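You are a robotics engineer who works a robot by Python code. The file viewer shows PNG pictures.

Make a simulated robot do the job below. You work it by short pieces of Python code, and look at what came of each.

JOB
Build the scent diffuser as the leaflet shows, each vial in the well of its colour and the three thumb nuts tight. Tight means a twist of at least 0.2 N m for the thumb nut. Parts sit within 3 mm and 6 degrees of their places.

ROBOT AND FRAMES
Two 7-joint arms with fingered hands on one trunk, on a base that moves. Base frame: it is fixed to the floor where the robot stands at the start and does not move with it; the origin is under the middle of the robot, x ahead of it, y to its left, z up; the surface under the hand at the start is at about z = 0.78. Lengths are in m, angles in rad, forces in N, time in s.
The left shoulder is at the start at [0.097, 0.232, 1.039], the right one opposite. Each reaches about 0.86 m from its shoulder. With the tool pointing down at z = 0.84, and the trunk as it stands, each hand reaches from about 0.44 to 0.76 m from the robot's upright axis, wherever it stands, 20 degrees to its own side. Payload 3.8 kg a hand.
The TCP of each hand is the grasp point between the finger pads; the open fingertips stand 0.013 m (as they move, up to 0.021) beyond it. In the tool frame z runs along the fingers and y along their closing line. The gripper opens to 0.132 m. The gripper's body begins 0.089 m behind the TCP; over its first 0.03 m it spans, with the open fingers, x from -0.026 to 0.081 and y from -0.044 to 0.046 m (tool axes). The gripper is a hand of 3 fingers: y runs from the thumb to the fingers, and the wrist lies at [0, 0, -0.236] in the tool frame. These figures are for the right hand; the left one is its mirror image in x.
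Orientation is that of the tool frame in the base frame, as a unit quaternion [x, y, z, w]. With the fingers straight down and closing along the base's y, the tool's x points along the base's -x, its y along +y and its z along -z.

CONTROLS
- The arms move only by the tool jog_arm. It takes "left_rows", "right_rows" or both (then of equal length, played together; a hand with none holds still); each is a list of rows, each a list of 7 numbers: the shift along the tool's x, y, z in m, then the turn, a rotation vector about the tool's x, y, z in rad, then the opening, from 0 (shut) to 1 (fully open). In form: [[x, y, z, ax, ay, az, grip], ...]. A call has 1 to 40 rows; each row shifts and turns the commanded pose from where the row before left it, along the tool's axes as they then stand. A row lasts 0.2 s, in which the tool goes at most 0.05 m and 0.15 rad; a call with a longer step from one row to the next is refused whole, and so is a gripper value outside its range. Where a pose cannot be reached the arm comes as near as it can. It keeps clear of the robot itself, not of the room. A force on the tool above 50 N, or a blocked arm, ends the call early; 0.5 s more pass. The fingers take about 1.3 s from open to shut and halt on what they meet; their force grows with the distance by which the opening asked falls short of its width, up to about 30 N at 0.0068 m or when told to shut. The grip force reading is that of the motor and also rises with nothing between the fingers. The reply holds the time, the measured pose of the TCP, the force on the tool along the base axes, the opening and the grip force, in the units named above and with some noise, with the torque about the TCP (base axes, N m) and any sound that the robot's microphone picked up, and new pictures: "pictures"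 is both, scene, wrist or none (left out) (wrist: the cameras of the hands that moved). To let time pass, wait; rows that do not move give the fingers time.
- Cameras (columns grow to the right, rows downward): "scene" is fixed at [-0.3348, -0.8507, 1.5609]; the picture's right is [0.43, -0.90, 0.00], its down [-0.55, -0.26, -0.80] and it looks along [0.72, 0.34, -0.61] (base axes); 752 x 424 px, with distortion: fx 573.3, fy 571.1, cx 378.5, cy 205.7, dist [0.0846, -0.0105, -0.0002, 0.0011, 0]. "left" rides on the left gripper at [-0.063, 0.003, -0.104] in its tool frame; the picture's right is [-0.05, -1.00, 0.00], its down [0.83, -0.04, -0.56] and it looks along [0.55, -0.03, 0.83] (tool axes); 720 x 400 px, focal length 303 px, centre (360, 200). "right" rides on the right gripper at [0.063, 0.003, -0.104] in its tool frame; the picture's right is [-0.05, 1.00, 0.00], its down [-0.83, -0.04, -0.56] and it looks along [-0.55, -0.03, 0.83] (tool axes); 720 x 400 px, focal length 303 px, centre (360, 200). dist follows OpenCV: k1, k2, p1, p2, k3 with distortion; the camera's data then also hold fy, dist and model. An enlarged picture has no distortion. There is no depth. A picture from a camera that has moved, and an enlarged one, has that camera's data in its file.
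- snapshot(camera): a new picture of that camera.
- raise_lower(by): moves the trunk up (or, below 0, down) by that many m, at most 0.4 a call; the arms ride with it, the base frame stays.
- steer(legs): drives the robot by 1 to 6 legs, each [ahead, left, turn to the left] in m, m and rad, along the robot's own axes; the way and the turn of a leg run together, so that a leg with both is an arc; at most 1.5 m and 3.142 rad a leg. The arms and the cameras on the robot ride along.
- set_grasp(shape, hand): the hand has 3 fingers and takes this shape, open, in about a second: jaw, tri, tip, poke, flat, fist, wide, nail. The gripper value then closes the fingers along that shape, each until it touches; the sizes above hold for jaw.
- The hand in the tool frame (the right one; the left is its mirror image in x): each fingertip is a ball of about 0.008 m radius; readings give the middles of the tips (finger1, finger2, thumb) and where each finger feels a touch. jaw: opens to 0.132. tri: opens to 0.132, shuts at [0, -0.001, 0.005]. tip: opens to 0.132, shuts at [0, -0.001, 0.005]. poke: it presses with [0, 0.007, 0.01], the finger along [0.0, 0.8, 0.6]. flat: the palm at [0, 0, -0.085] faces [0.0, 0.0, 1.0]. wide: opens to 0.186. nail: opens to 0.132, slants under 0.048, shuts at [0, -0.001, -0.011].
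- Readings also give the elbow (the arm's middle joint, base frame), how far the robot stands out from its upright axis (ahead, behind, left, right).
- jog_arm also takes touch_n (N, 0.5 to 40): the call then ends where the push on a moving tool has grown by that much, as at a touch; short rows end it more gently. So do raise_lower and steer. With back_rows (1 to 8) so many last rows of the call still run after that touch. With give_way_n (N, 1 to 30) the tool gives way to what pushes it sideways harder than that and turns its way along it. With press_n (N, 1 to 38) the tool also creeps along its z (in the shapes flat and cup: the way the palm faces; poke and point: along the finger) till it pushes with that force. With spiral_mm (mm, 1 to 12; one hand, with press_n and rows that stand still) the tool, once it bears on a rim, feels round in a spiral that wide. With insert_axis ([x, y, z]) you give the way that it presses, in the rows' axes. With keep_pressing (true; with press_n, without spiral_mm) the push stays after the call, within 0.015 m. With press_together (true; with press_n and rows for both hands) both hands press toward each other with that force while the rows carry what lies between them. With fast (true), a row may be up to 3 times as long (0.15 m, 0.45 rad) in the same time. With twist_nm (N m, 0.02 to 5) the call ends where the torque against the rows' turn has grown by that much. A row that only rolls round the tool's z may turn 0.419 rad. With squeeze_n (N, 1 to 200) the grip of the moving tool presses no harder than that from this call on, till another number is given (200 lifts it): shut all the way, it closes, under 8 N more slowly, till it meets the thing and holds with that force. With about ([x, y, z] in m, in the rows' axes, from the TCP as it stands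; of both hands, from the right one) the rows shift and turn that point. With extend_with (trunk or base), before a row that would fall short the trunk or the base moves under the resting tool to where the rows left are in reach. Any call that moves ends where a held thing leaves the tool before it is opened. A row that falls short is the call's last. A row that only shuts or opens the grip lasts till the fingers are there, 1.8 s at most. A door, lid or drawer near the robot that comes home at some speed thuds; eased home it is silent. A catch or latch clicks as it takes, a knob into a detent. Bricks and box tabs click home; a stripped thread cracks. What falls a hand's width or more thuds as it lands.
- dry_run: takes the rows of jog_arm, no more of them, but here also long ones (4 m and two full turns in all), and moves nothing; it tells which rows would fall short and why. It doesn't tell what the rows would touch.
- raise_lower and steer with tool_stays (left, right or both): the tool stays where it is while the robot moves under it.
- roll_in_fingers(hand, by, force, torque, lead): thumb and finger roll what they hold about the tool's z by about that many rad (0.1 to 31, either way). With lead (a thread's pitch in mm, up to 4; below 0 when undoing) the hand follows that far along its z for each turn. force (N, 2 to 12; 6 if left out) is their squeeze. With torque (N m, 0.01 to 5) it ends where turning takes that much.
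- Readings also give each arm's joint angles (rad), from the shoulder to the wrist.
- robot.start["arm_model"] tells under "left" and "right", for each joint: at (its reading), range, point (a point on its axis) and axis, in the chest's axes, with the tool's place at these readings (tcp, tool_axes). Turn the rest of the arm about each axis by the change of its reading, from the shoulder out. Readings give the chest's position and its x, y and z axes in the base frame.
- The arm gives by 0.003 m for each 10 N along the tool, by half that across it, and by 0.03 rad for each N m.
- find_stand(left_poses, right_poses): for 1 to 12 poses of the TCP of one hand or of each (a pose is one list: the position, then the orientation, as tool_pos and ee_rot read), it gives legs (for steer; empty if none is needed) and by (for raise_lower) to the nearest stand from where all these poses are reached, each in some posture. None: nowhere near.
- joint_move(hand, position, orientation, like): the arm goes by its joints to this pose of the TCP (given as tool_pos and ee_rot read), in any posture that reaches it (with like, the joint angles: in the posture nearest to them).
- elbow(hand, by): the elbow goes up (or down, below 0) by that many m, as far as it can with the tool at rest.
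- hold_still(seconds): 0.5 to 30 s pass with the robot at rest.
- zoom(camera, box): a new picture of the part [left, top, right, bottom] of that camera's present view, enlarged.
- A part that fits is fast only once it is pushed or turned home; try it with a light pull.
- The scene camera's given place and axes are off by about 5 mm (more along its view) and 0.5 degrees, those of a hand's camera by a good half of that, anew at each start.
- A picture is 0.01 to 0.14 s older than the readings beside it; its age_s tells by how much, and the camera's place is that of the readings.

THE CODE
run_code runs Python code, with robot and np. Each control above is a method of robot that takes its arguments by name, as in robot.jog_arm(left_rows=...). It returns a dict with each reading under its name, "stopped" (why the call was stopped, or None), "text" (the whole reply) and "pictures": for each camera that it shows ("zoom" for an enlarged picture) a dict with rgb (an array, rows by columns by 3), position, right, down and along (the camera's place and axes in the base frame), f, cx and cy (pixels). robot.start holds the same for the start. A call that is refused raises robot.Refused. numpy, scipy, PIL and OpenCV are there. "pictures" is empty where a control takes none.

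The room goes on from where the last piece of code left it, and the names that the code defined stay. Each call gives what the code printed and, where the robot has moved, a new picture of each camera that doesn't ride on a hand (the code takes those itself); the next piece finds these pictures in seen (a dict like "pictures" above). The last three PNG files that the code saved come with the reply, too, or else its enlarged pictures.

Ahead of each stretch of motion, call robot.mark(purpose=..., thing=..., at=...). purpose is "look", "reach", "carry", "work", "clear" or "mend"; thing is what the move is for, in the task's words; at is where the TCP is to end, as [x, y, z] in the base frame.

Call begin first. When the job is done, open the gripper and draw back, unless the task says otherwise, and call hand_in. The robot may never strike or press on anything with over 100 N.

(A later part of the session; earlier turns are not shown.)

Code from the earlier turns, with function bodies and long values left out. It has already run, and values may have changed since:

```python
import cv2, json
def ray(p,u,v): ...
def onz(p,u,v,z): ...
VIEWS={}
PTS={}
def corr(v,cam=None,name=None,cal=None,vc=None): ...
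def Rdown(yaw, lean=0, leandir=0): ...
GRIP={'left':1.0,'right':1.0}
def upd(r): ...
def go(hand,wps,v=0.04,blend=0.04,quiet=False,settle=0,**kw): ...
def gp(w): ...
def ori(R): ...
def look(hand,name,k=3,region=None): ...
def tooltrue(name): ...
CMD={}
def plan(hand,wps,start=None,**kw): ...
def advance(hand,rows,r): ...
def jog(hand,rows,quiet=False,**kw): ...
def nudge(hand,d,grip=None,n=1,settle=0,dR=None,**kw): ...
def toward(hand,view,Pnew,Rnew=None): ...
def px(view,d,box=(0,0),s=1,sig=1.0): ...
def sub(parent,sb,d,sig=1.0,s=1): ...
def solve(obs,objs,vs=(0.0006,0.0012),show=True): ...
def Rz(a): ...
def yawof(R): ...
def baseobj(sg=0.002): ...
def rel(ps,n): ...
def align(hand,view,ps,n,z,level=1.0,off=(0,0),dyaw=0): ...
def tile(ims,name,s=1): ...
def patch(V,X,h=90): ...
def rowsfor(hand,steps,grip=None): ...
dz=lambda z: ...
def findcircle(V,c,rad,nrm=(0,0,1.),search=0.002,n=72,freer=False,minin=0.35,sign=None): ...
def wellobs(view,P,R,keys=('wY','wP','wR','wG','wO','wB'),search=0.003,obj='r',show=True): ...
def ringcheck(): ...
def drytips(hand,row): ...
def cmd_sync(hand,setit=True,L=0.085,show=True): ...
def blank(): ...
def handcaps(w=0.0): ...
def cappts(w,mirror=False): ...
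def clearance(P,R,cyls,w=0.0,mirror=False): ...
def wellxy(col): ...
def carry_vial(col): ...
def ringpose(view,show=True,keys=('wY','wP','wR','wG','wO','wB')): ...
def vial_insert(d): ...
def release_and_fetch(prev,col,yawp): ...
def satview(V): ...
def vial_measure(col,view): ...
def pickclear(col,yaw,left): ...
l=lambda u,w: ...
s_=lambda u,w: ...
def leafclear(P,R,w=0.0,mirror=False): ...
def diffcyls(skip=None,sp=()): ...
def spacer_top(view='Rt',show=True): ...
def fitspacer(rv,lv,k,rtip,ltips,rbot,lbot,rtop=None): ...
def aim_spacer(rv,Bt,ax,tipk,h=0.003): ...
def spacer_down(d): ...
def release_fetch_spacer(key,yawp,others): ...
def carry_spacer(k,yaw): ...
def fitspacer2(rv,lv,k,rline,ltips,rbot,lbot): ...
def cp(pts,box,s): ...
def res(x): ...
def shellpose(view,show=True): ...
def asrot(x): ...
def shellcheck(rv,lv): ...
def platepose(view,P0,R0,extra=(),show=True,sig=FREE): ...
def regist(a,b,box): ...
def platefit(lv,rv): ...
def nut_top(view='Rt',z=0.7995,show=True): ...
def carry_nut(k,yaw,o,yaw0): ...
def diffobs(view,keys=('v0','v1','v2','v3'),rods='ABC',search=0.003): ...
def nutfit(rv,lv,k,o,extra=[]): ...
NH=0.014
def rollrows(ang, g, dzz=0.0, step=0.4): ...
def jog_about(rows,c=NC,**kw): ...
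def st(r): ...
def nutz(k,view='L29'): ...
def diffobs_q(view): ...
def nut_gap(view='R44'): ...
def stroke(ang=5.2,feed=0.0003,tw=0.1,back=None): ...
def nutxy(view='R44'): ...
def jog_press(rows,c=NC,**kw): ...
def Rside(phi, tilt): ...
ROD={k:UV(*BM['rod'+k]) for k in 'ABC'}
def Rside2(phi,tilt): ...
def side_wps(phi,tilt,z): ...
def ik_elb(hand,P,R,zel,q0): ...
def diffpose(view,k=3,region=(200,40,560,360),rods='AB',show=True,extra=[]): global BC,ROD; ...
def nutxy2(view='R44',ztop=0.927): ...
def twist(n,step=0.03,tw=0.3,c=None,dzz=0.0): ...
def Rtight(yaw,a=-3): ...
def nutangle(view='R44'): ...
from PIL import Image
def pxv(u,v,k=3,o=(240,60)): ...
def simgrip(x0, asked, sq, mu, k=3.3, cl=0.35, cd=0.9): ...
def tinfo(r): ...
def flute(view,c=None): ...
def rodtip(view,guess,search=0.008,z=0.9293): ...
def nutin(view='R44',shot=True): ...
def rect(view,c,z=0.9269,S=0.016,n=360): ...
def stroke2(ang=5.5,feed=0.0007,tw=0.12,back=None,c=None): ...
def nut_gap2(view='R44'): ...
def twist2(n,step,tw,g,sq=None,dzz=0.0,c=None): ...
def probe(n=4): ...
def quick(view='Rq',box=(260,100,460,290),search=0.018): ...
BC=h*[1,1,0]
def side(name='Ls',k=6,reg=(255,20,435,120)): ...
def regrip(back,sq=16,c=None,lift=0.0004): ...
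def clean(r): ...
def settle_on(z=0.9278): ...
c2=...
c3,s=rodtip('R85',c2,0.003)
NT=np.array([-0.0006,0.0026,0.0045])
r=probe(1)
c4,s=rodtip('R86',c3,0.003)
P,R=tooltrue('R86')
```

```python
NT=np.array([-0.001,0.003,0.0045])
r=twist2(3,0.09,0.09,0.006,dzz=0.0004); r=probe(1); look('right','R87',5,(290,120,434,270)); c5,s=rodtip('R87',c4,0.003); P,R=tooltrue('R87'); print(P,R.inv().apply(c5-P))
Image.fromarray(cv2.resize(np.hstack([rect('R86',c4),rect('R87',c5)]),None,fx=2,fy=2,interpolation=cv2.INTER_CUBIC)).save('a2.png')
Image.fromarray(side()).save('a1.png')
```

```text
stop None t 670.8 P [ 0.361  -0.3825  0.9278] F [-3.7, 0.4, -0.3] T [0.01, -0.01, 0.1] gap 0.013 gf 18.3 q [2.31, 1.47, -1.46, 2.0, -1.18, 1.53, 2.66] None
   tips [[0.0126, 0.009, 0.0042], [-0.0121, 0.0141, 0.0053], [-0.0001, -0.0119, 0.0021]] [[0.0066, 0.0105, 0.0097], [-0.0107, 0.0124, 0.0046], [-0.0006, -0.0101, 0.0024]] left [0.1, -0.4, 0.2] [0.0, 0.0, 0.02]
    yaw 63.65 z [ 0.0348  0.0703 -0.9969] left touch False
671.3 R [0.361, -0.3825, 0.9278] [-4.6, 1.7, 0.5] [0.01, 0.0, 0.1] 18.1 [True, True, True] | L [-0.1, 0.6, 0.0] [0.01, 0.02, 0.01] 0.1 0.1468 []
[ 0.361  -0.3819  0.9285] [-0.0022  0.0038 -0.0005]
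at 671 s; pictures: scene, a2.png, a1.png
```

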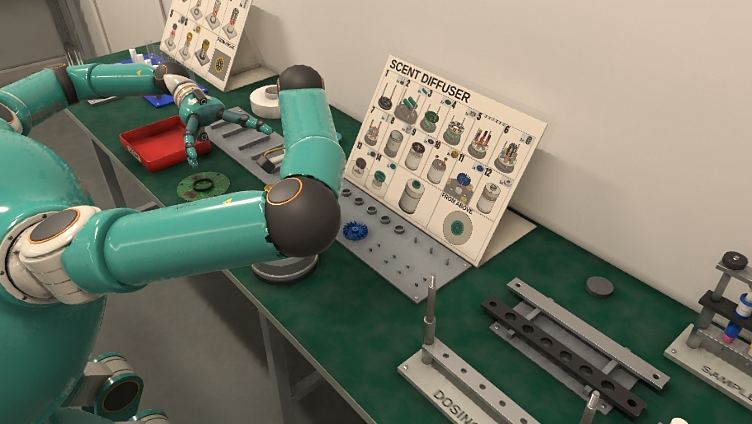

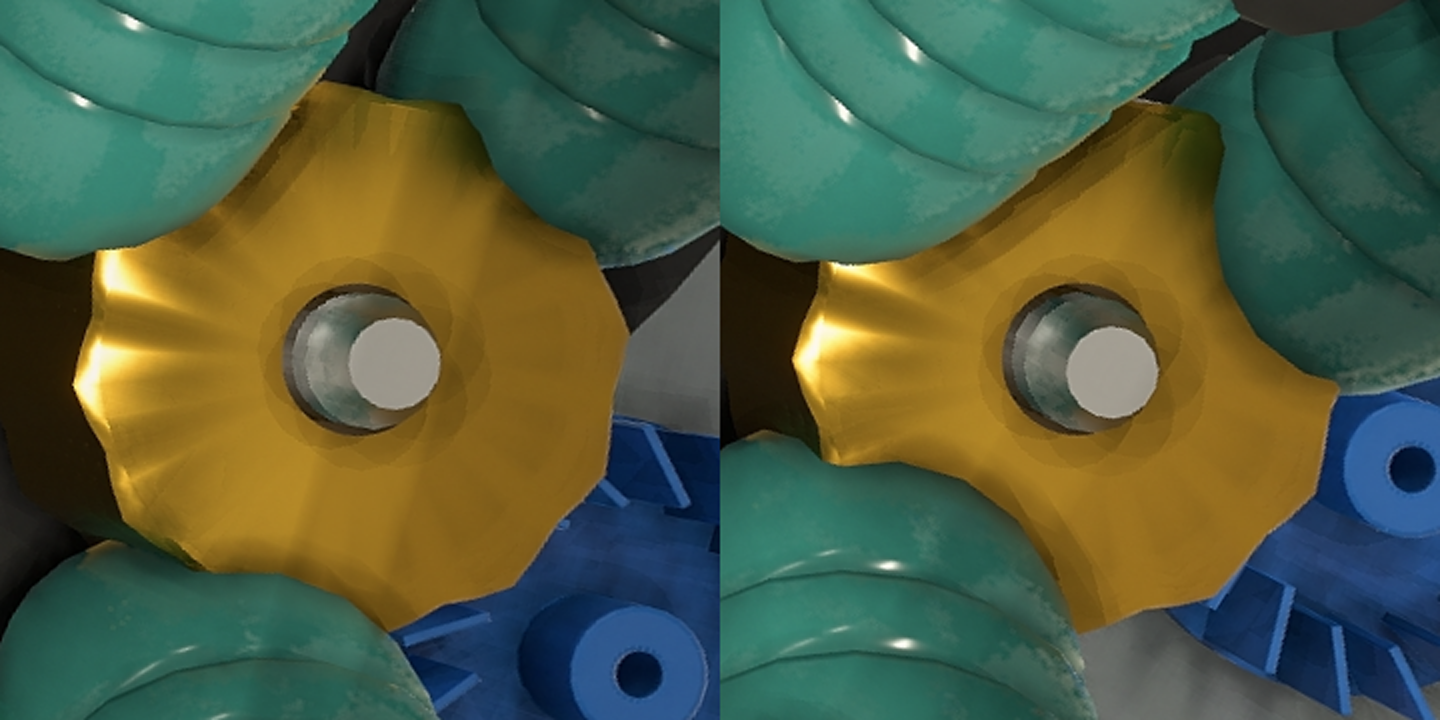

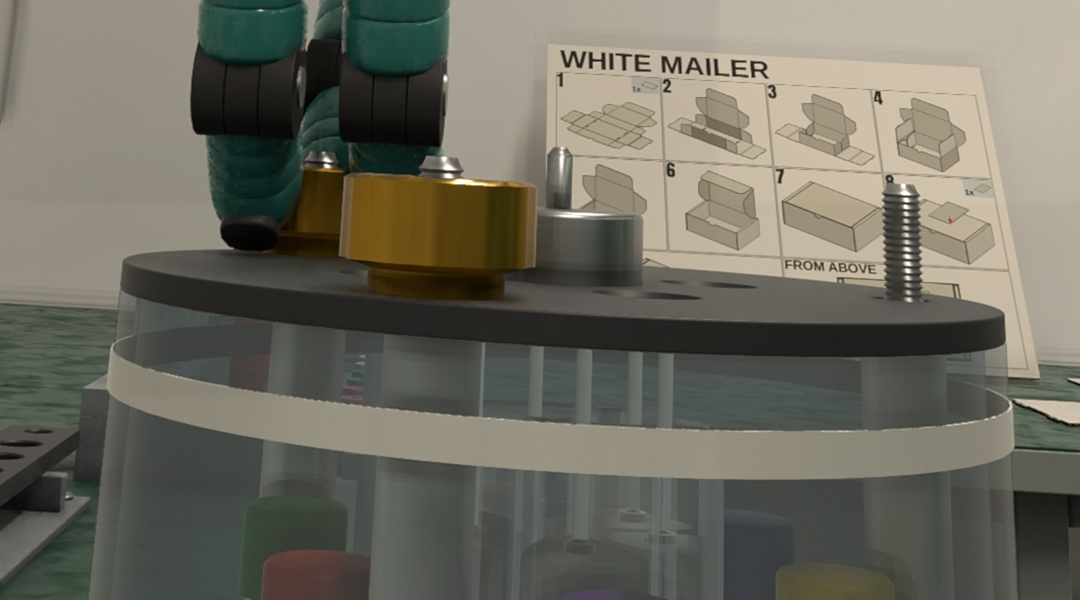

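```python
Pc,Rc=CMD['right']
robot.mark(purpose='clear',thing='thumb nut',at=[float(Pc[0]),float(Pc[1]),0.96])
r=jog('right',[[0]*6+[gp(.030)]],quiet=True); tinfo(r)
look('right','R88',5,(290,120,434,270)); c6,s=rodtip('R88',c5,0.003); print(c6,s)
N1=np.array([*PTS['nut1'][:2],0.7995]); Rw=Rdown(250); Pg=N1*[1,1,0]+dz(0.800)-Rw.apply([0,0.0015,0])
robot.mark(purpose='reach',thing='thumb nut',at=[float(x) for x in Pg])
wps=[(Pc+[0.003,0,0.04],Rdown(72),gp(.030)),(np.array([0.45,-0.365,0.975]),Rdown(145),None),(Pg+[-0.008,-0.015,0.11],Rdown(230),None),(Pg+dz(0.028),Rw,None)]
rr=plan('right',wps,v=0.03,w=0.145,blend=[0.02,0.05,0.05]); rr+=[[0]*6+[rr[-1][6]]]; lr=[[0]*6+[max(0.8-0.1*(i+1),0.3)] for i in range(len(rr))]
d=robot.dry_run(right_rows=rr); print(len(rr),d['text'][:60])
r=upd(robot.jog_arm(left_rows=lr,right_rows=rr)); advance('right',rr,r); GRIP['left']=lr[-1][6]; GRIP['right']=rr[-1][6]; tinfo(r)
look('right','R53',4,(280,80,460,280)); V=corr('R53'); g=findcircle(V,N1,0.00335,search=0.004,minin=0.4); print(g,N1); P,R=tooltrue('R53'); print(R.inv().apply(g[0]-P),P,CMD['right'][0])
Image.fromarray(np.hstack([cv2.resize(rect('R87',c5),(400,400)),cv2.resize(rect('R88',c6),(400,400)),cv2.resize(VIEWS['R53']['rgb'],(360,400))])).save('a1.png')
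```

```text
stop None t 673.1 P [ 0.3614 -0.3827  0.9276] F [-0.6, -0.2, -0.8] T [-0.04, 0.0, -0.03] gap 0.0295 gf 0.1 q [2.31, 1.47, -1.46, 2.0, -1.18, 1.53, 2.66] None
   tips [[0.0115, 0.0224, 0.0044], [-0.0116, 0.0235, 0.0049], [-0.0002, -0.0236, 0.0031]] None left [0.0, 0.7, 0.2] [0.0, 0.02, 0.0]
[ 0.3649 -0.3794  0.9293] 0.6406887769699097
26 every row is in reach
right fingertips at the last pose, as 
stop None t 679.3 P [ 0.5423 -0.2805  0.8293] F [-1.1, 0.4, 0.7] T [-0.01, -0.01, 0.0] gap 0.0295 gf 0.0 q [2.09, 0.74, -1.31, 1.32, -1.5, 1.6, -0.58] None
   tips [[0.0115, 0.0224, 0.0044], [-0.0116, 0.0235, 0.0049], [-0.0002, -0.0236, 0.0031]] None left [0.3, 0.2, -0.2] [0.01, 0.03, 0.01]
(array([ 0.5432, -0.2806,  0.7995]), 0.00335, np.float64(1.0)) [ 0.5427 -0.2796  0.7995]
[0.001  0.0001 0.0303] [ 0.5423 -0.2801  0.8298] [ 0.5432 -0.2782  0.828 ]
at 679 s; pictures: scene, a1.png
```

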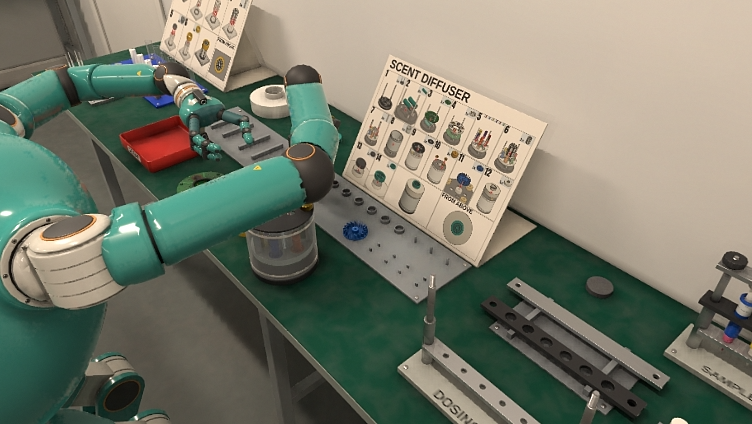

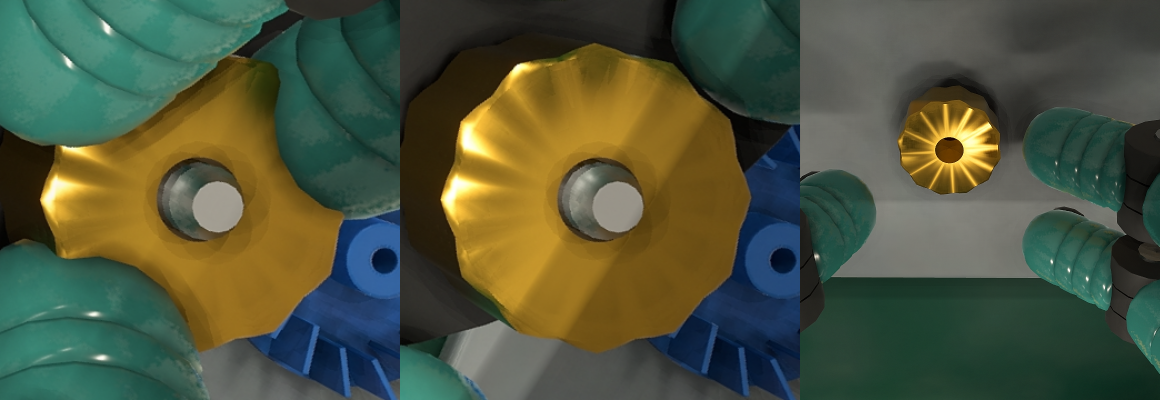

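```python
Pc,Rc=CMD['right']; N1=g[0]; err=P-Pc; Pg=N1*[1,1,0]+dz(0.8003)-Rw.apply([0,0.002,0])-err*[0.7,0.7,0.4]
r=go('right',[(Pg+dz(0.012),Rw,None,0.012),(Pg,None,None,0.006)],blend=0.005,quiet=True); tinfo(r)
r=jog('right',[[0]*6+[gp(.009)]],squeeze_n=8,quiet=True); tinfo(r)
look('right','R54',5,(290,120,434,270)); V=corr('R54'); P,R=tooltrue('R54'); g2=findcircle(V,N1,0.00335,search=0.003,minin=0.4); o=R.inv().apply(g2[0]-P); print(g2,o)
ROD['A']=ROD['A']+[-0.0012,0,0]
if g2[2]>0.8 and 0.010<r['right_finger_gap']<0.019 and o[2]<0.003:
    Pc=CMD['right'][0]; Rw=Rdown(368); Ph=ROD['A']+[0,0,0.006+NH]-Rw.apply(o)
    robot.mark(purpose='carry',thing='thumb nut',at=[float(Ph[0]),float(Ph[1]),0.933])
    wps=[(Pc+[0,0,0.012],None,None,0.008),(Pc+[-0.004,-0.012,0.10],Rdown(262),None),(np.array([0.44,-0.325,0.975]),Rdown(300),None),(np.array([Ph[0],Ph[1],0.975]),Rw,None),(Ph,None,None,0.006)]
    rr=plan('right',wps,v=0.035,w=0.145,blend=[0,0.05,0.04,0.015]); d=robot.dry_run(right_rows=rr); print(len(rr),d['text'][:200])
    if d['text'].startswith('every row'):
        r=jog('right',rr+[[0]*6+[rr[-1][6]]],quiet=True); tinfo(r); print(r['text'][r['text'].find('right joints allow'):][:80])
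        look('right','R55',3,(140,0,580,380)); Image.fromarray(VIEWS['R55']['rgb']).save('a1.png'); Image.fromarray(side()).save('a2.png')
    else: blank()
else: Image.fromarray(VIEWS['R54']['rgb']).save('a1.png')
```

```text
stop None t 680.6 P [ 0.545  -0.2771  0.8003] F [0.0, 0.1, 1.2] T [0.0, 0.01, 0.05] gap 0.0296 gf 0.0 q [2.05, 0.72, -1.33, 1.31, -1.54, 1.56, -0.58] None
   tips [[0.0115, 0.0224, 0.0044], [-0.0116, 0.0235, 0.0049], [-0.0002, -0.0236, 0.0031]] [None, [-0.0118, 0.022, 0.0159], None] left [-0.4, 0.8, 0.3] [0.01, -0.03, -0.02]
stop None t 681.6 P [ 0.545  -0.2772  0.8003] F [-0.3, -0.5, -0.6] T [0.02, 0.0, 0.0] gap 0.0162 gf 5.3 q [2.05, 0.72, -1.33, 1.31, -1.53, 1.56, -0.58] None
   tips [[0.0126, 0.0152, 0.005], [-0.0122, 0.0148, 0.0054], [-0.0005, -0.018, 0.0038]] [[0.0059, 0.0111, 0.0051], [-0.0083, 0.0096, 0.0054], [0.0012, -0.011, 0.004]] left [-0.4, -0.7, 0.8] [-0.03, 0.0, 0.0]
(array([ 0.5444, -0.2786,  0.7995]), 0.00335, np.float64(1.0)) [-0.0002  0.0011  0.0014]
22 every row is in reach
right fingertips at the last pose, as now bent (base frame): [[0.306, -0.3, 0.947], [0.31, -0.323, 0.947], [0.275, -0.316, 0.948]]
stop None t 686.4 P [ 0.2917 -0.3138  0.9513] F [0.0, 0.0, -0.2] T [-0.01, 0.01, 0.0] gap 0.0153 gf 5.5 q [2.11, 1.37, -0.96, 2.25, -1.1, 1.78, -2.23] None
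   tips [[0.0116, 0.014, 0.0051], [-0.0122, 0.0148, 0.0054], [-0.0005, -0.018, 0.0038]] [[0.0076, 0.0101, 0.0054], [-0.0078, 0.0097, 0.0043], [0.0013, -0.0114, 0.0033]] left [-0.1, 0.6, 0.0] [0.01, 0.0, 0.01]
right joints allow a turn about the tool's z of: [5.411, -0.873]
trunk travel le
at 686 s; pictures: scene, a1.png, a2.png
```

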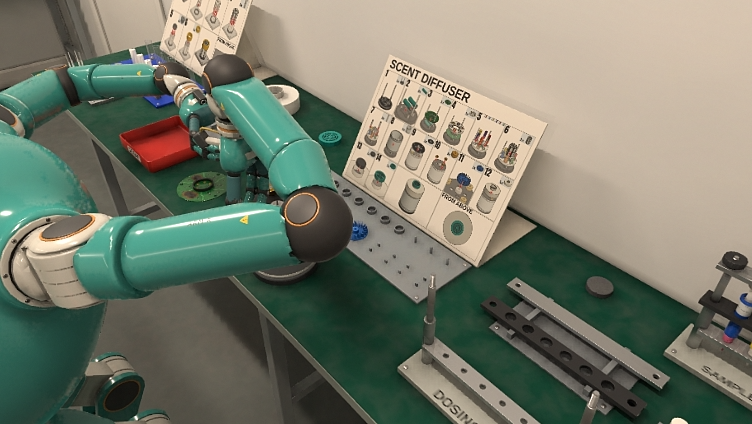

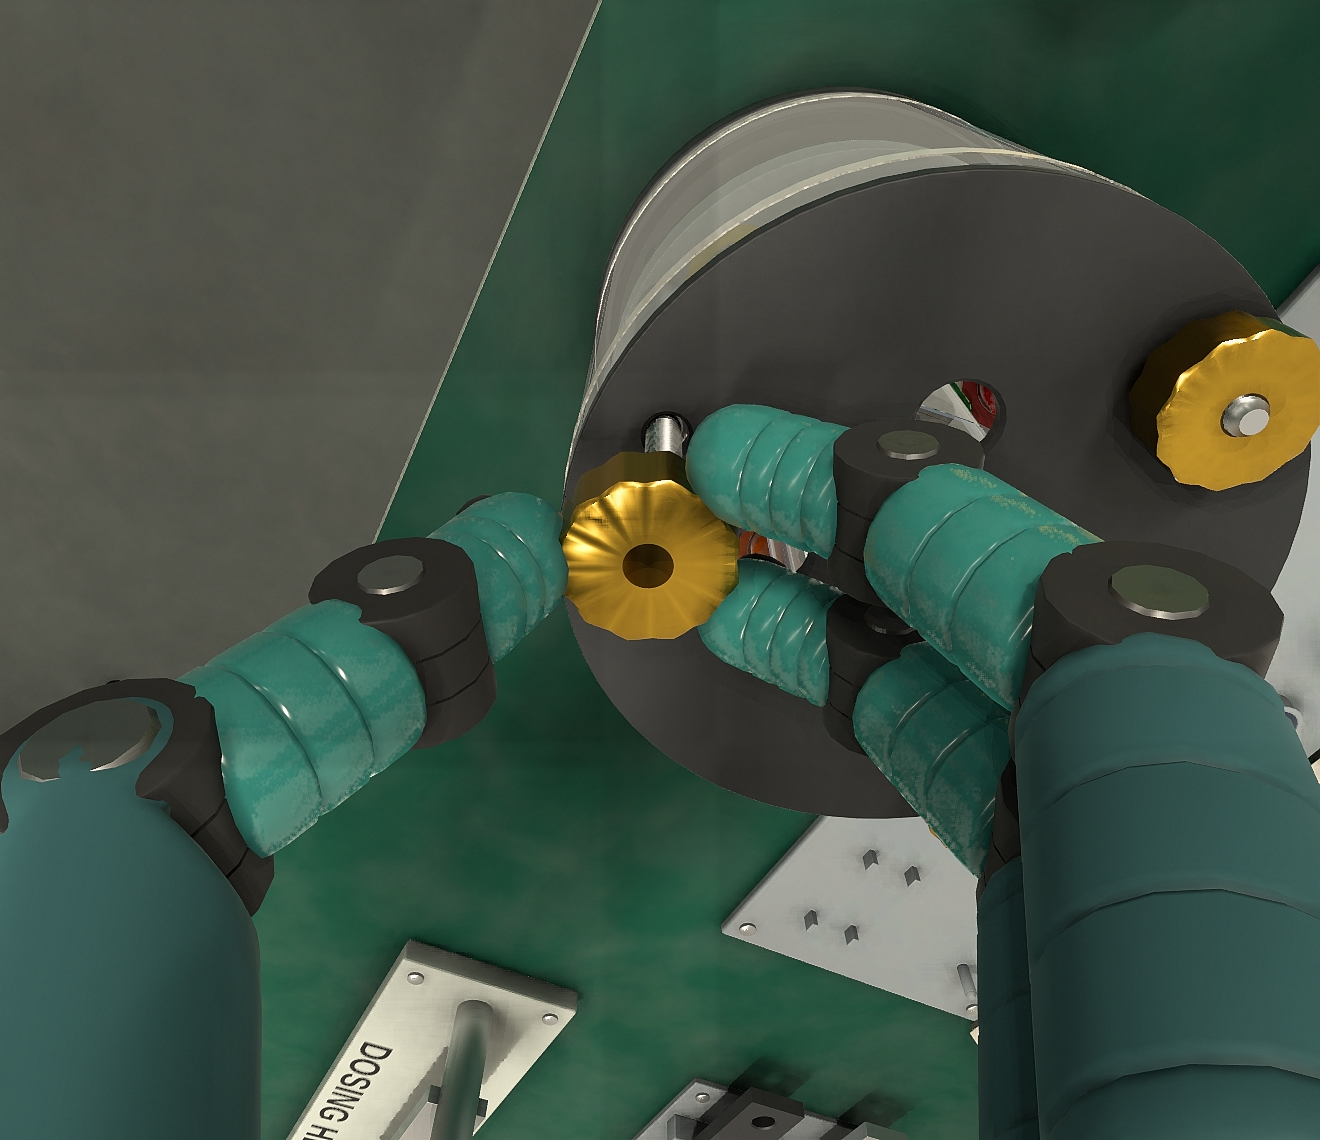

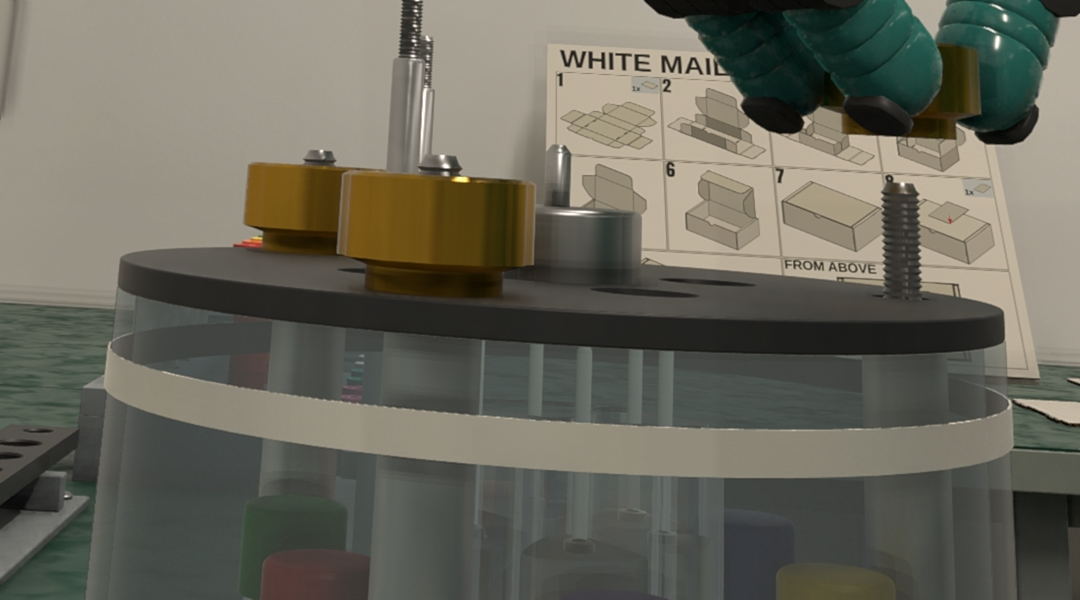

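```python
V=corr('R55'); P,R=tooltrue('R55'); f=findcircle(V,P+R.apply(o),0.00335,search=0.003,minin=0.4)
hole=findcircle(V,onz(V,666,434,0.913),0.0035,search=0.0015,minin=0.25,freer=True); rb=findcircle(V,onz(V,666,434,0.913),0.0025,search=0.001,minin=0.2); print(f,R.inv().apply(f[0]-P),hole,rb)
cB,s=rodtip('R55',np.array([0.377,-0.2955]),0.004); print(cB,s)
VL=corr('Ls'); H,W=VL['rgb'].shape[:2]
for nm,(u,w) in dict(tip=(900.5,184),nut=(899,135)).items():
    o_,d_=ray(VL,W-1-u,H-1-w); t=((f[0]-o_)[:2]@d_[:2])/(d_[:2]@d_[:2]); print(nm,o_+t*d_,d_)
im=V['rgb'][380:660,540:800].copy(); Image.fromarray(im).resize((1040,1120),Image.LANCZOS).save('a1.png')
```

```text
(array([ 0.2928, -0.3135,  0.95  ]), 0.00335, np.float64(1.0)) [0.0001 0.001  0.0014] (array([ 0.2948, -0.3108,  0.913 ]), np.float64(0.003043238864539138), np.float64(0.625)) (array([ 0.2956, -0.3109,  0.913 ]), 0.0025, np.float64(0.6944444444444444))
[ 0.3781 -0.2947  0.9293] 0.7650702595710754
tip [ 0.2926 -0.3133  0.9306] [-0.5912 -0.8065  0.0006]
nut [ 0.2926 -0.3133  0.9378] [-0.591  -0.8063  0.0239]
at 686 s; pictures: a1.png
```

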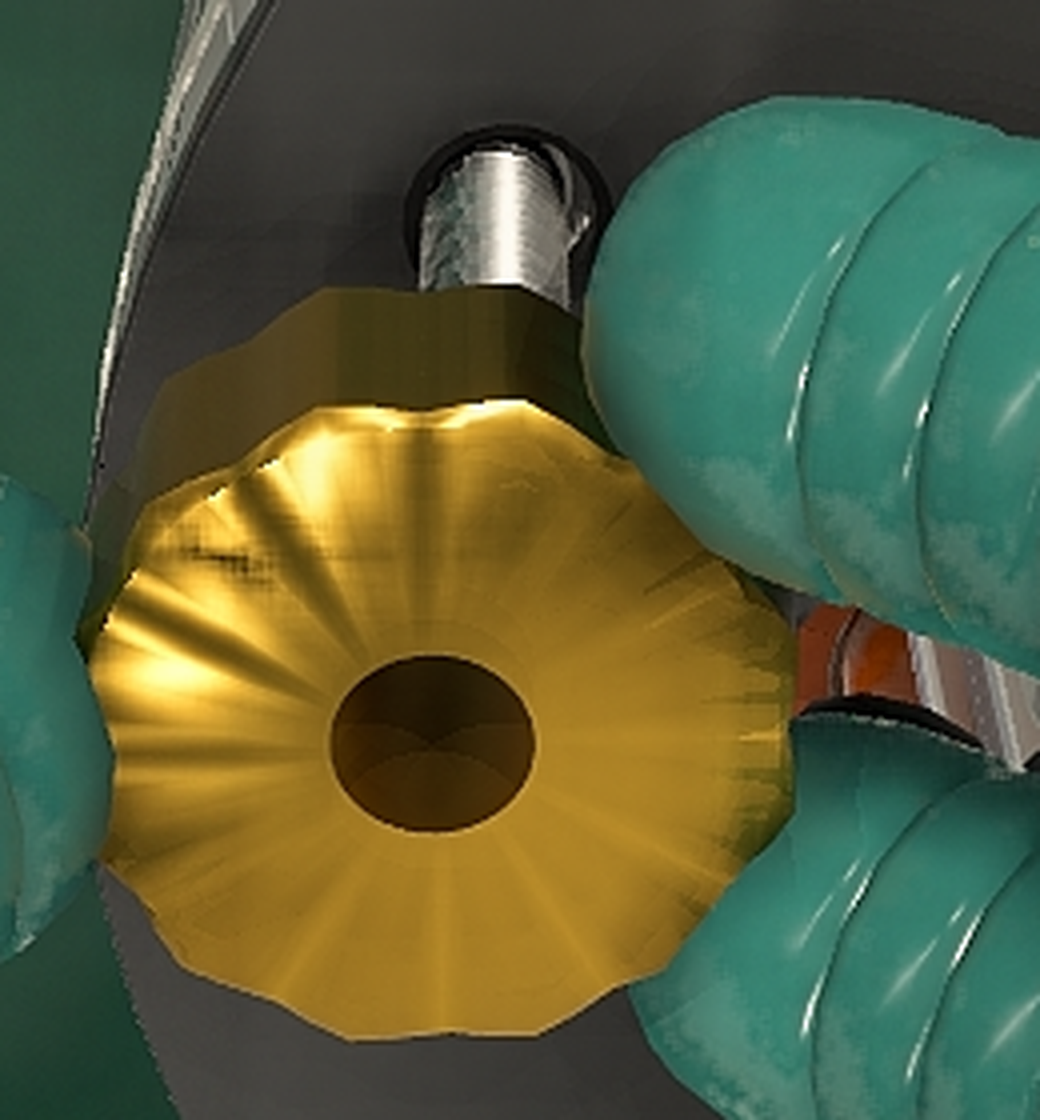

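```python
r=nudge('right',[0.0017,0.0024,-0.0045],n=2,settle=1,quiet=True); tinfo(r)
look('right','R56',5,(300,110,444,250)); V=corr('R56'); P,R=tooltrue('R56'); f=findcircle(V,P+R.apply(o),0.00335,search=0.003,minin=0.4)
hole=findcircle(V,np.array([0.2949,-0.311,0.913]),0.0034,search=0.0015,minin=0.2); print(f,hole,P)
Image.fromarray(np.hstack([cv2.resize(V['rgb'],(617,600)),side(reg=(255,30,375,130))])).save('a1.png')
```

```text
stop None t 687.1 P [ 0.2938 -0.3114  0.9467] F [-0.2, 0.6, -1.3] T [-0.01, 0.01, -0.03] gap 0.0152 gf 5.4 q [2.1, 1.36, -0.97, 2.25, -1.11, 1.77, -2.22] None
   tips [[0.0116, 0.014, 0.0051], [-0.0122, 0.0148, 0.0054], [-0.0005, -0.018, 0.0038]] [[0.0071, 0.0095, 0.005], [-0.007, 0.01, 0.0043], [0.0009, -0.0109, 0.0041]] left [0.5, -0.5, -0.3] [0.01, 0.03, 0.0]
(array([ 0.2947, -0.3108,  0.9453]), 0.00335, np.float64(1.0)) (array([ 0.2939, -0.3114,  0.913 ]), 0.0034, np.float64(0.5833333333333334)) [ 0.2935 -0.311   0.9468]
at 687 s; pictures: scene, a1.png
```

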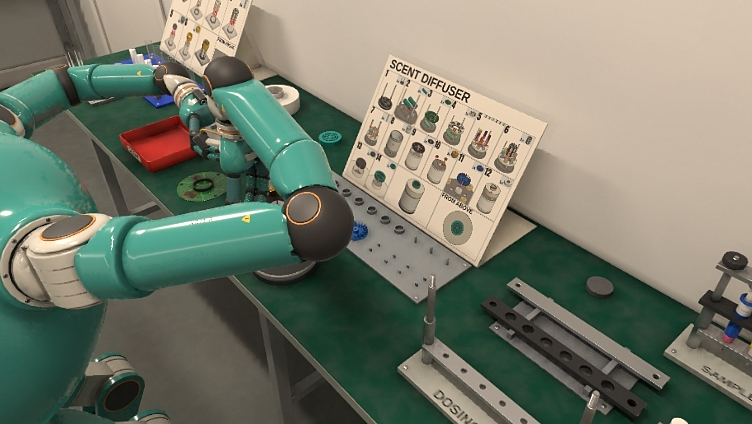

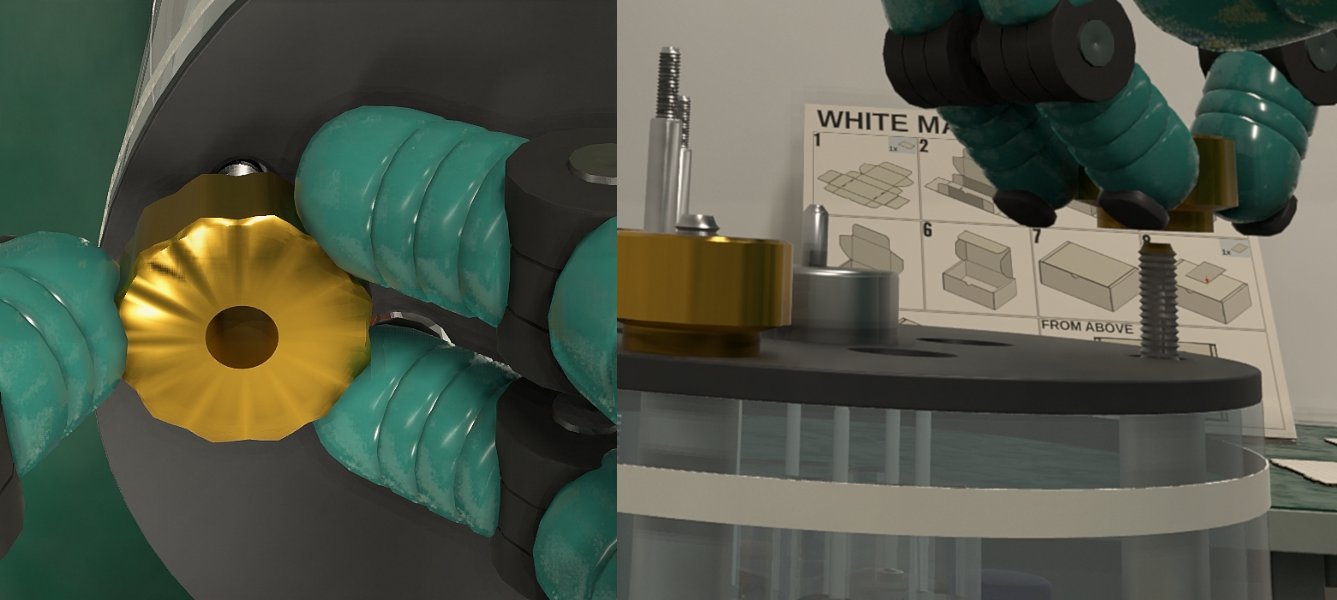

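```python
R=CMD['right'][1]; G=GRIP['right']
rows=[[*map(float,R.inv().apply([-0.0005,-0.0002,-0.001])),0,0,0,G]]+[[0,0,0.0025,0,0,0,G]]*4+[[0,0,0.001,0,0,0,G]]*4
r=jog('right',rows,touch_n=3.5,quiet=True); tinfo(r)
if r['stopped']: cmd_sync('right')
o,RODA,s=nutin(); gpp=nut_gap2(); print(o,RODA,s,gpp,CMD['right'][0])
if r['right_tool_pos'][2]<0.9345 and s>0.4:
    NC2=np.array([0.0,0.0014,0]); robot.mark(purpose='work',thing='thumb nut',at=[float(RODA[0]),float(RODA[1]),0.9296])
    r=jog_about(rollrows(5.05,G,0.0009),c=NC2,twist_nm=0.12); tinfo(r); print(nutin(),nut_gap2())
Image.fromarray(np.hstack([cv2.resize(VIEWS['R44']['rgb'],(576,600)),side(reg=(255,30,375,130))])).save('a1.png')
```

```text
stop None t 689.2 P [ 0.2933 -0.3114  0.9333] F [-0.8, 1.1, -1.5] T [0.04, -0.02, 0.0] gap 0.0151 gf 5.7 q [2.1, 1.37, -1.0, 2.28, -1.14, 1.74, -2.22] None
   tips [[0.0116, 0.014, 0.0051], [-0.0122, 0.0148, 0.0054], [-0.0005, -0.018, 0.0038]] [[0.0071, 0.0101, 0.0055], [-0.0071, 0.0098, 0.0047], [0.0009, -0.0111, 0.0038]] left [-0.6, -0.5, -0.8] [-0.03, 0.0, 0.04]
[-0.0003  0.0007  0.0045] [ 0.2941 -0.3114  0.9293] 0.7348288893699646 (1.69, 1.0, array([ 0.2934, -0.3111,  0.9332])) [ 0.2942 -0.3104  0.9312]
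stop None t 692.4 P [ 0.2948 -0.3123  0.9311] F [-3.2, 2.0, 1.1] T [-0.01, 0.02, 0.06] gap 0.0172 gf 8.1 q [2.53, 1.44, -1.54, 2.29, -1.09, 1.52, 2.72] None
   tips [[0.0122, 0.0138, 0.0037], [-0.0121, 0.0149, 0.005], [-0.0014, -0.0167, 0.0037]] [[0.0068, 0.0106, 0.0039], [-0.0085, 0.0105, 0.0042], [0.0011, -0.0111, 0.0043]] left [1.0, -0.3, 0.4] [0.04, -0.04, 0.0]
(array([0.0003, 0.0012, 0.0045]), array([ 0.2942, -0.3105,  0.9293]), 0.7991432547569275) (0.89, 1.0, array([ 0.2942, -0.3118,  0.931 ]))
at 692 s; pictures: scene, a1.png
```

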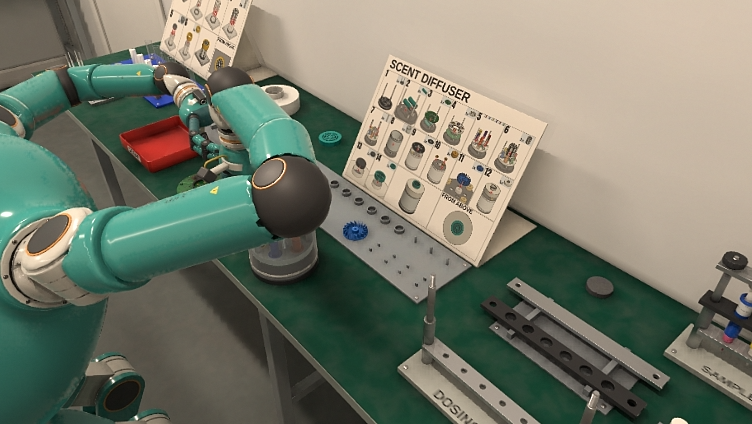

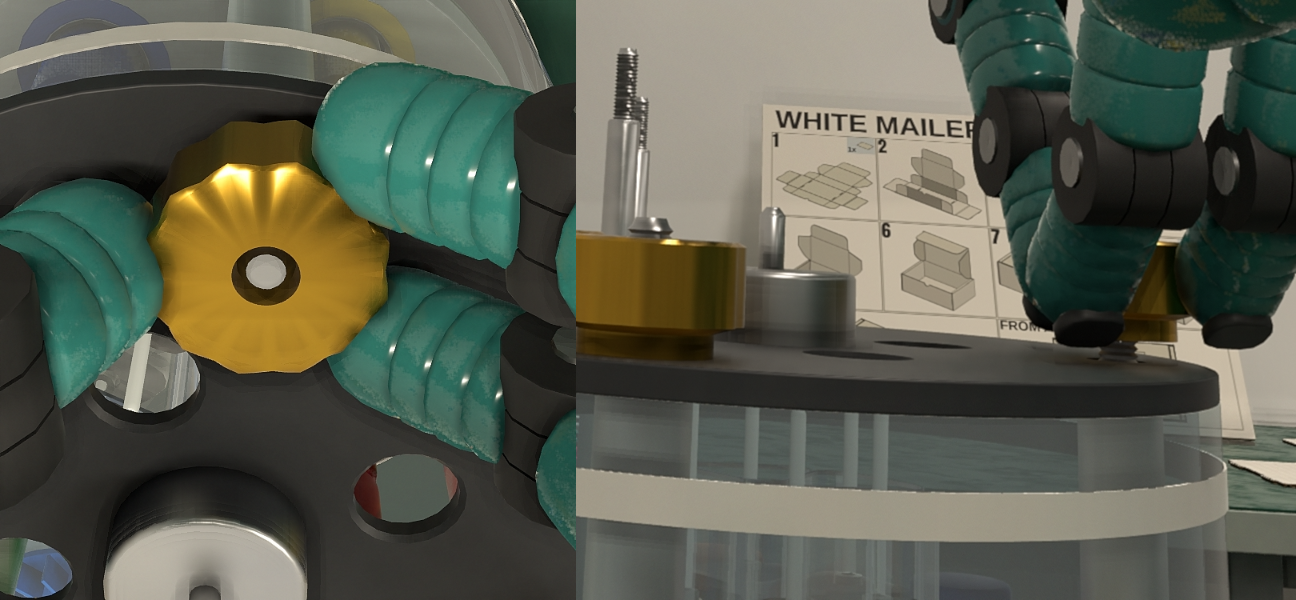

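```python
NC2=np.array([0.0002,0.0019,0])
Pc,Rc=CMD['right']; ctr=Pc+Rc.apply(NC2); print('commanded axis',ctr)
for feed in(0.0005,0.0003,0.0):
    r=stroke2(5.15,feed=feed); o,c,s=nutin(); gpp=nut_gap2(); print(o,c,gpp)
    if r['stopped'] or gpp[2][2]>0.9325 or np.hypot(*r['right_force'][:2])>6: break
Image.fromarray(np.hstack([cv2.resize(VIEWS['R44']['rgb'],(576,600)),side(reg=(255,30,375,130))])).save('a1.png')
```

```text
commanded axis [ 0.2955 -0.3097  0.9303]
stop None t 701.1 P [ 0.294  -0.3117  0.9296] F [-2.6, 0.9, 0.7] T [-0.02, -0.01, 0.0] gap 0.0167 gf 5.9 q [2.53, 1.44, -1.54, 2.28, -1.08, 1.52, 2.71] None
   tips [[0.0117, 0.0152, 0.0053], [-0.012, 0.0147, 0.0054], [0.0002, -0.018, 0.0039]] [[0.0083, 0.0103, 0.0054], [-0.007, 0.0108, 0.0049], [0.0002, -0.0106, 0.0035]] left [-0.3, -0.4, -0.1] [-0.04, -0.03, -0.01]
[0.001  0.0014 0.0045] [ 0.294  -0.3101  0.9293] (0.1, 1.0, array([ 0.2947, -0.3116,  0.9302]))
stop None t 709.7 P [ 0.2944 -0.3121  0.9296] F [-1.6, 0.1, -0.7] T [-0.02, 0.02, 0.03] gap 0.0163 gf 4.6 q [2.54, 1.44, -1.54, 2.28, -1.09, 1.52, 2.71] None
   tips [[0.0121, 0.0163, 0.0055], [-0.012, 0.0147, 0.0054], [0.0002, -0.018, 0.0039]] [[0.0087, 0.0115, 0.0051], [-0.0078, 0.0091, 0.0051], [0.0016, -0.0109, 0.004]] left [-0.4, -0.3, 0.6] [0.0, -0.01, 0.02]
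[0.0013 0.0014 0.0045] [ 0.2944 -0.3107  0.9293] (-0.77, 1.0, array([ 0.2954, -0.3123,  0.9304]))
stop None t 718.1 P [ 0.2953 -0.3107  0.9311] F [-3.9, 3.5, 0.0] T [0.03, 0.01, 0.03] gap 0.0166 gf 5.5 q [2.5, 1.44, -1.52, 2.29, -1.09, 1.51, 2.72] None
   tips [[0.0113, 0.0148, 0.0057], [-0.0126, 0.0162, 0.0056], [0.0004, -0.0169, 0.0028]] [[0.0073, 0.0114, 0.0059], [-0.0072, 0.0113, 0.0047], [-0.0004, -0.0101, 0.003]] left [0.6, -1.1, 0.7] [0.03, -0.01, 0.01]
[-0.0003  0.0021  0.0045] [ 0.2957 -0.3078  0.9293] (-1.56, 0.99, array([ 0.295 , -0.3099,  0.9311]))
at 718 s; pictures: scene, a1.png
```

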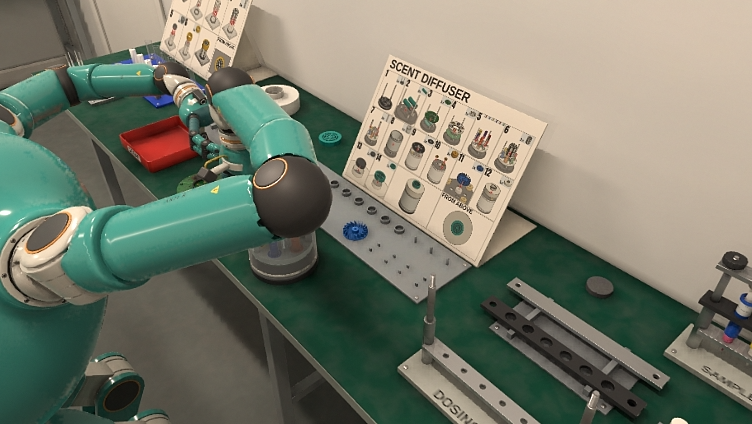

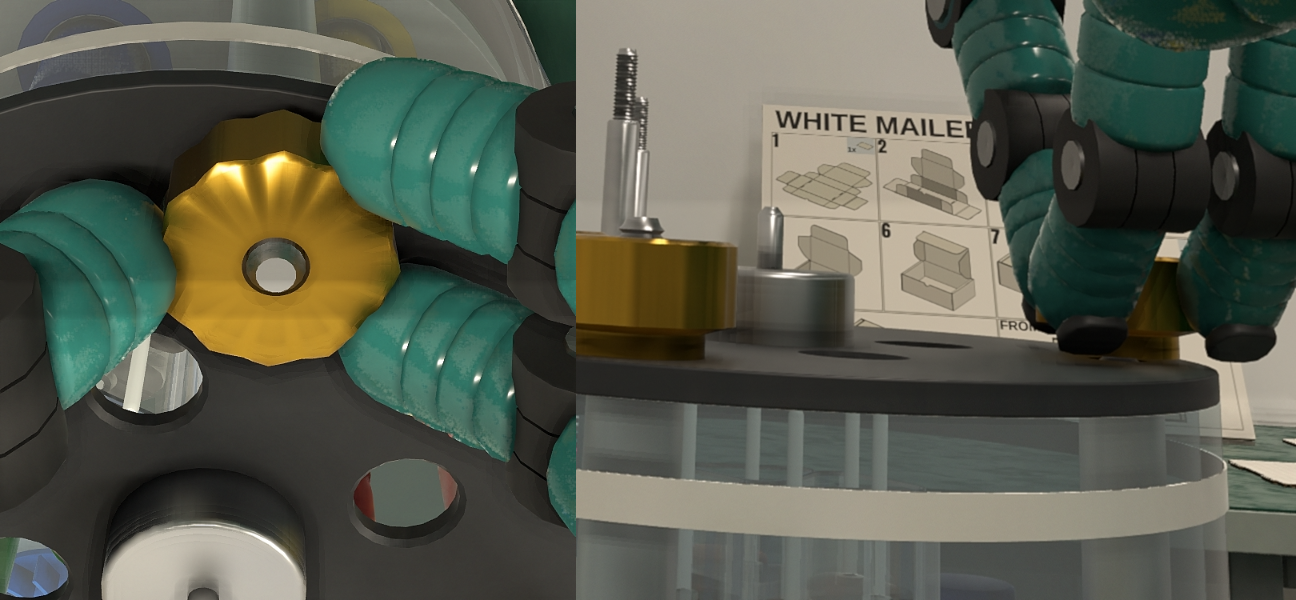

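```python
r=stroke2(5.25,feed=0.0002,tw=0.13); o,c,s=nutin(); gpp=nut_gap2(); print(o,c,gpp,ori(CMD['right'][1]))
ps=diffpose('R89',3,(200,40,560,380),rods='ABC'); print(ROD,{k:np.degrees(np.arctan2(*(ROD[k]-BC)[1::-1])).round(1) for k in ROD})
Image.fromarray(np.hstack([cv2.resize(VIEWS['R44']['rgb'],(576,600)),side(reg=(255,30,375,130))])).save('a1.png')
```

```text
stop None t 727.5 P [ 0.295  -0.313   0.9306] F [-1.0, -0.1, 0.2] T [0.0, 0.01, 0.0] gap 0.0163 gf 3.9 q [2.48, 1.44, -1.5, 2.29, -1.11, 1.52, 2.72] None
   tips [[0.012, 0.0174, 0.0057], [-0.0113, 0.0137, 0.0057], [0.0001, -0.0178, 0.0041]] [[0.0086, 0.0118, 0.0048], [-0.0066, 0.0104, 0.0047], [0.0028, -0.0115, 0.0044]] left [-0.1, -0.8, -0.2] [0.0, 0.0, 0.03]
[0.0027 0.0013 0.0045] [ 0.2933 -0.3103  0.9293] (-2.34, 1.0, array([ 0.2957, -0.3121,  0.9307])) yaw 78.66 z [-0.  0. -1.]
R89 ['b:v0', 'b:v2', 'b:v3', 'b:rodB']
rms 4.98 [('R89', 'b:v0', np.float64(3.4)), ('R89', 'b:v3', np.float64(3.3)), ('R89', 'b:rodB', np.float64(9.6))] {'R89': [0.0, -0.0, 0.2, -0.1, -0.0, 0.0]}
[ 0.3417 -0.3313 -0.    ] 44.29309750877339
{'A': array([ 0.2948, -0.3088,  0.9293]), 'B': array([ 0.379 , -0.295 ,  0.9293]), 'C': array([ 0.3631, -0.3788,  0.9293])} {'A': np.float64(154.3), 'B': np.float64(44.3), 'C': np.float64(-65.7)}
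at 736 s; pictures: scene, a1.png
```

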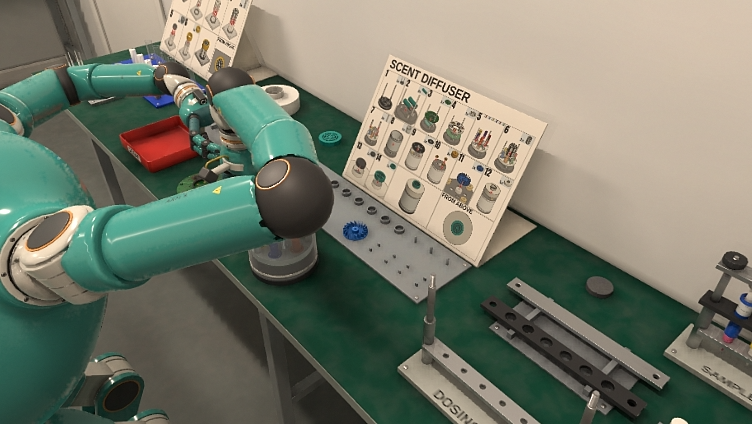

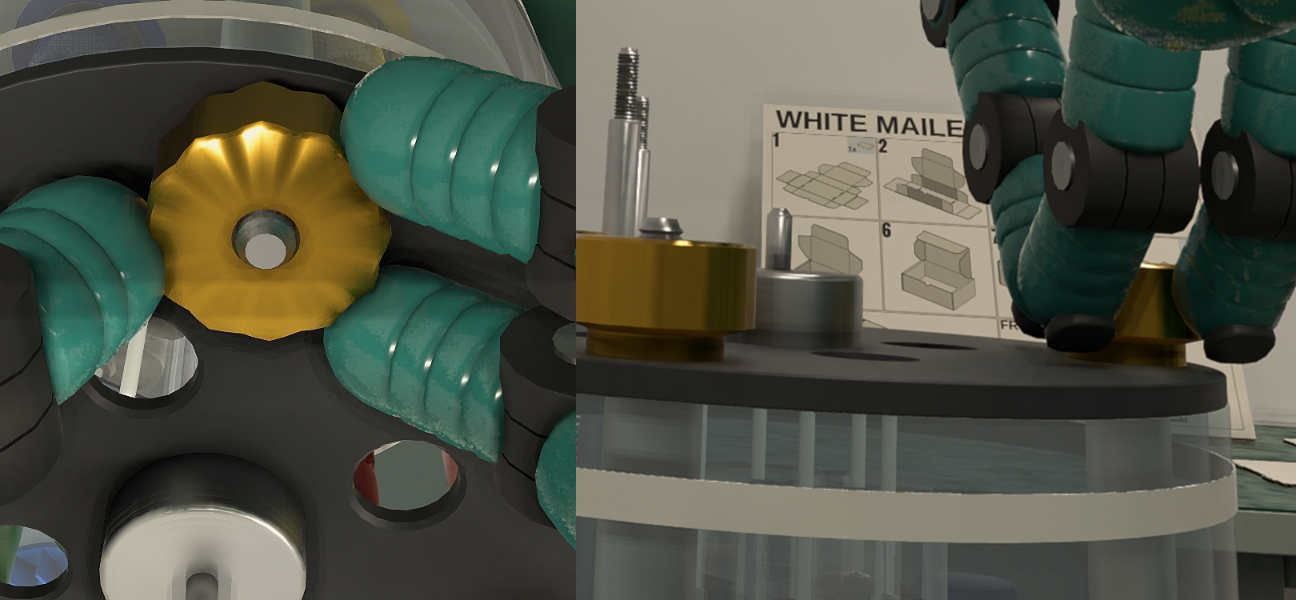

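```python
NC3=np.array([0.0012,0.0016,0]); R=CMD['right'][1]
rows=[[0]*6+[gp(.027)]]+rollrows(-np.radians(283),gp(.027),-0.001)
r=jog_about(rows,c=NC3); tinfo(r); o,c,s=nutin(); print(o,c,s,nut_gap2(),ori(CMD['right'][1]),CMD['right'][0],r['clock'])
Image.fromarray(np.hstack([cv2.resize(VIEWS['R44']['rgb'],(576,600)),side(reg=(255,30,375,130))])).save('a1.png')
```

```text
stop None t 743.5 P [ 0.2924 -0.313   0.9333] F [-0.9, -0.4, -0.2] T [-0.01, -0.03, 0.02] gap 0.0259 gf 0.1 q [2.07, 1.38, -1.0, 2.28, -1.15, 1.73, -2.12] None
   tips [[0.0113, 0.0217, 0.006], [-0.0115, 0.0221, 0.0055], [0.0001, -0.0229, 0.0037]] None left [0.4, -0.6, -0.8] [-0.04, -0.01, 0.0]
[0.0019 0.0006 0.0045] [ 0.2933 -0.3109  0.9293] 0.6438201069831848 (-2.22, 0.86, array([ 0.2928, -0.3128,  0.933 ])) yaw 1.66 z [-0.  0. -1.] [ 0.2929 -0.3111  0.9303] 743.5
at 744 s; pictures: scene, a1.png
```

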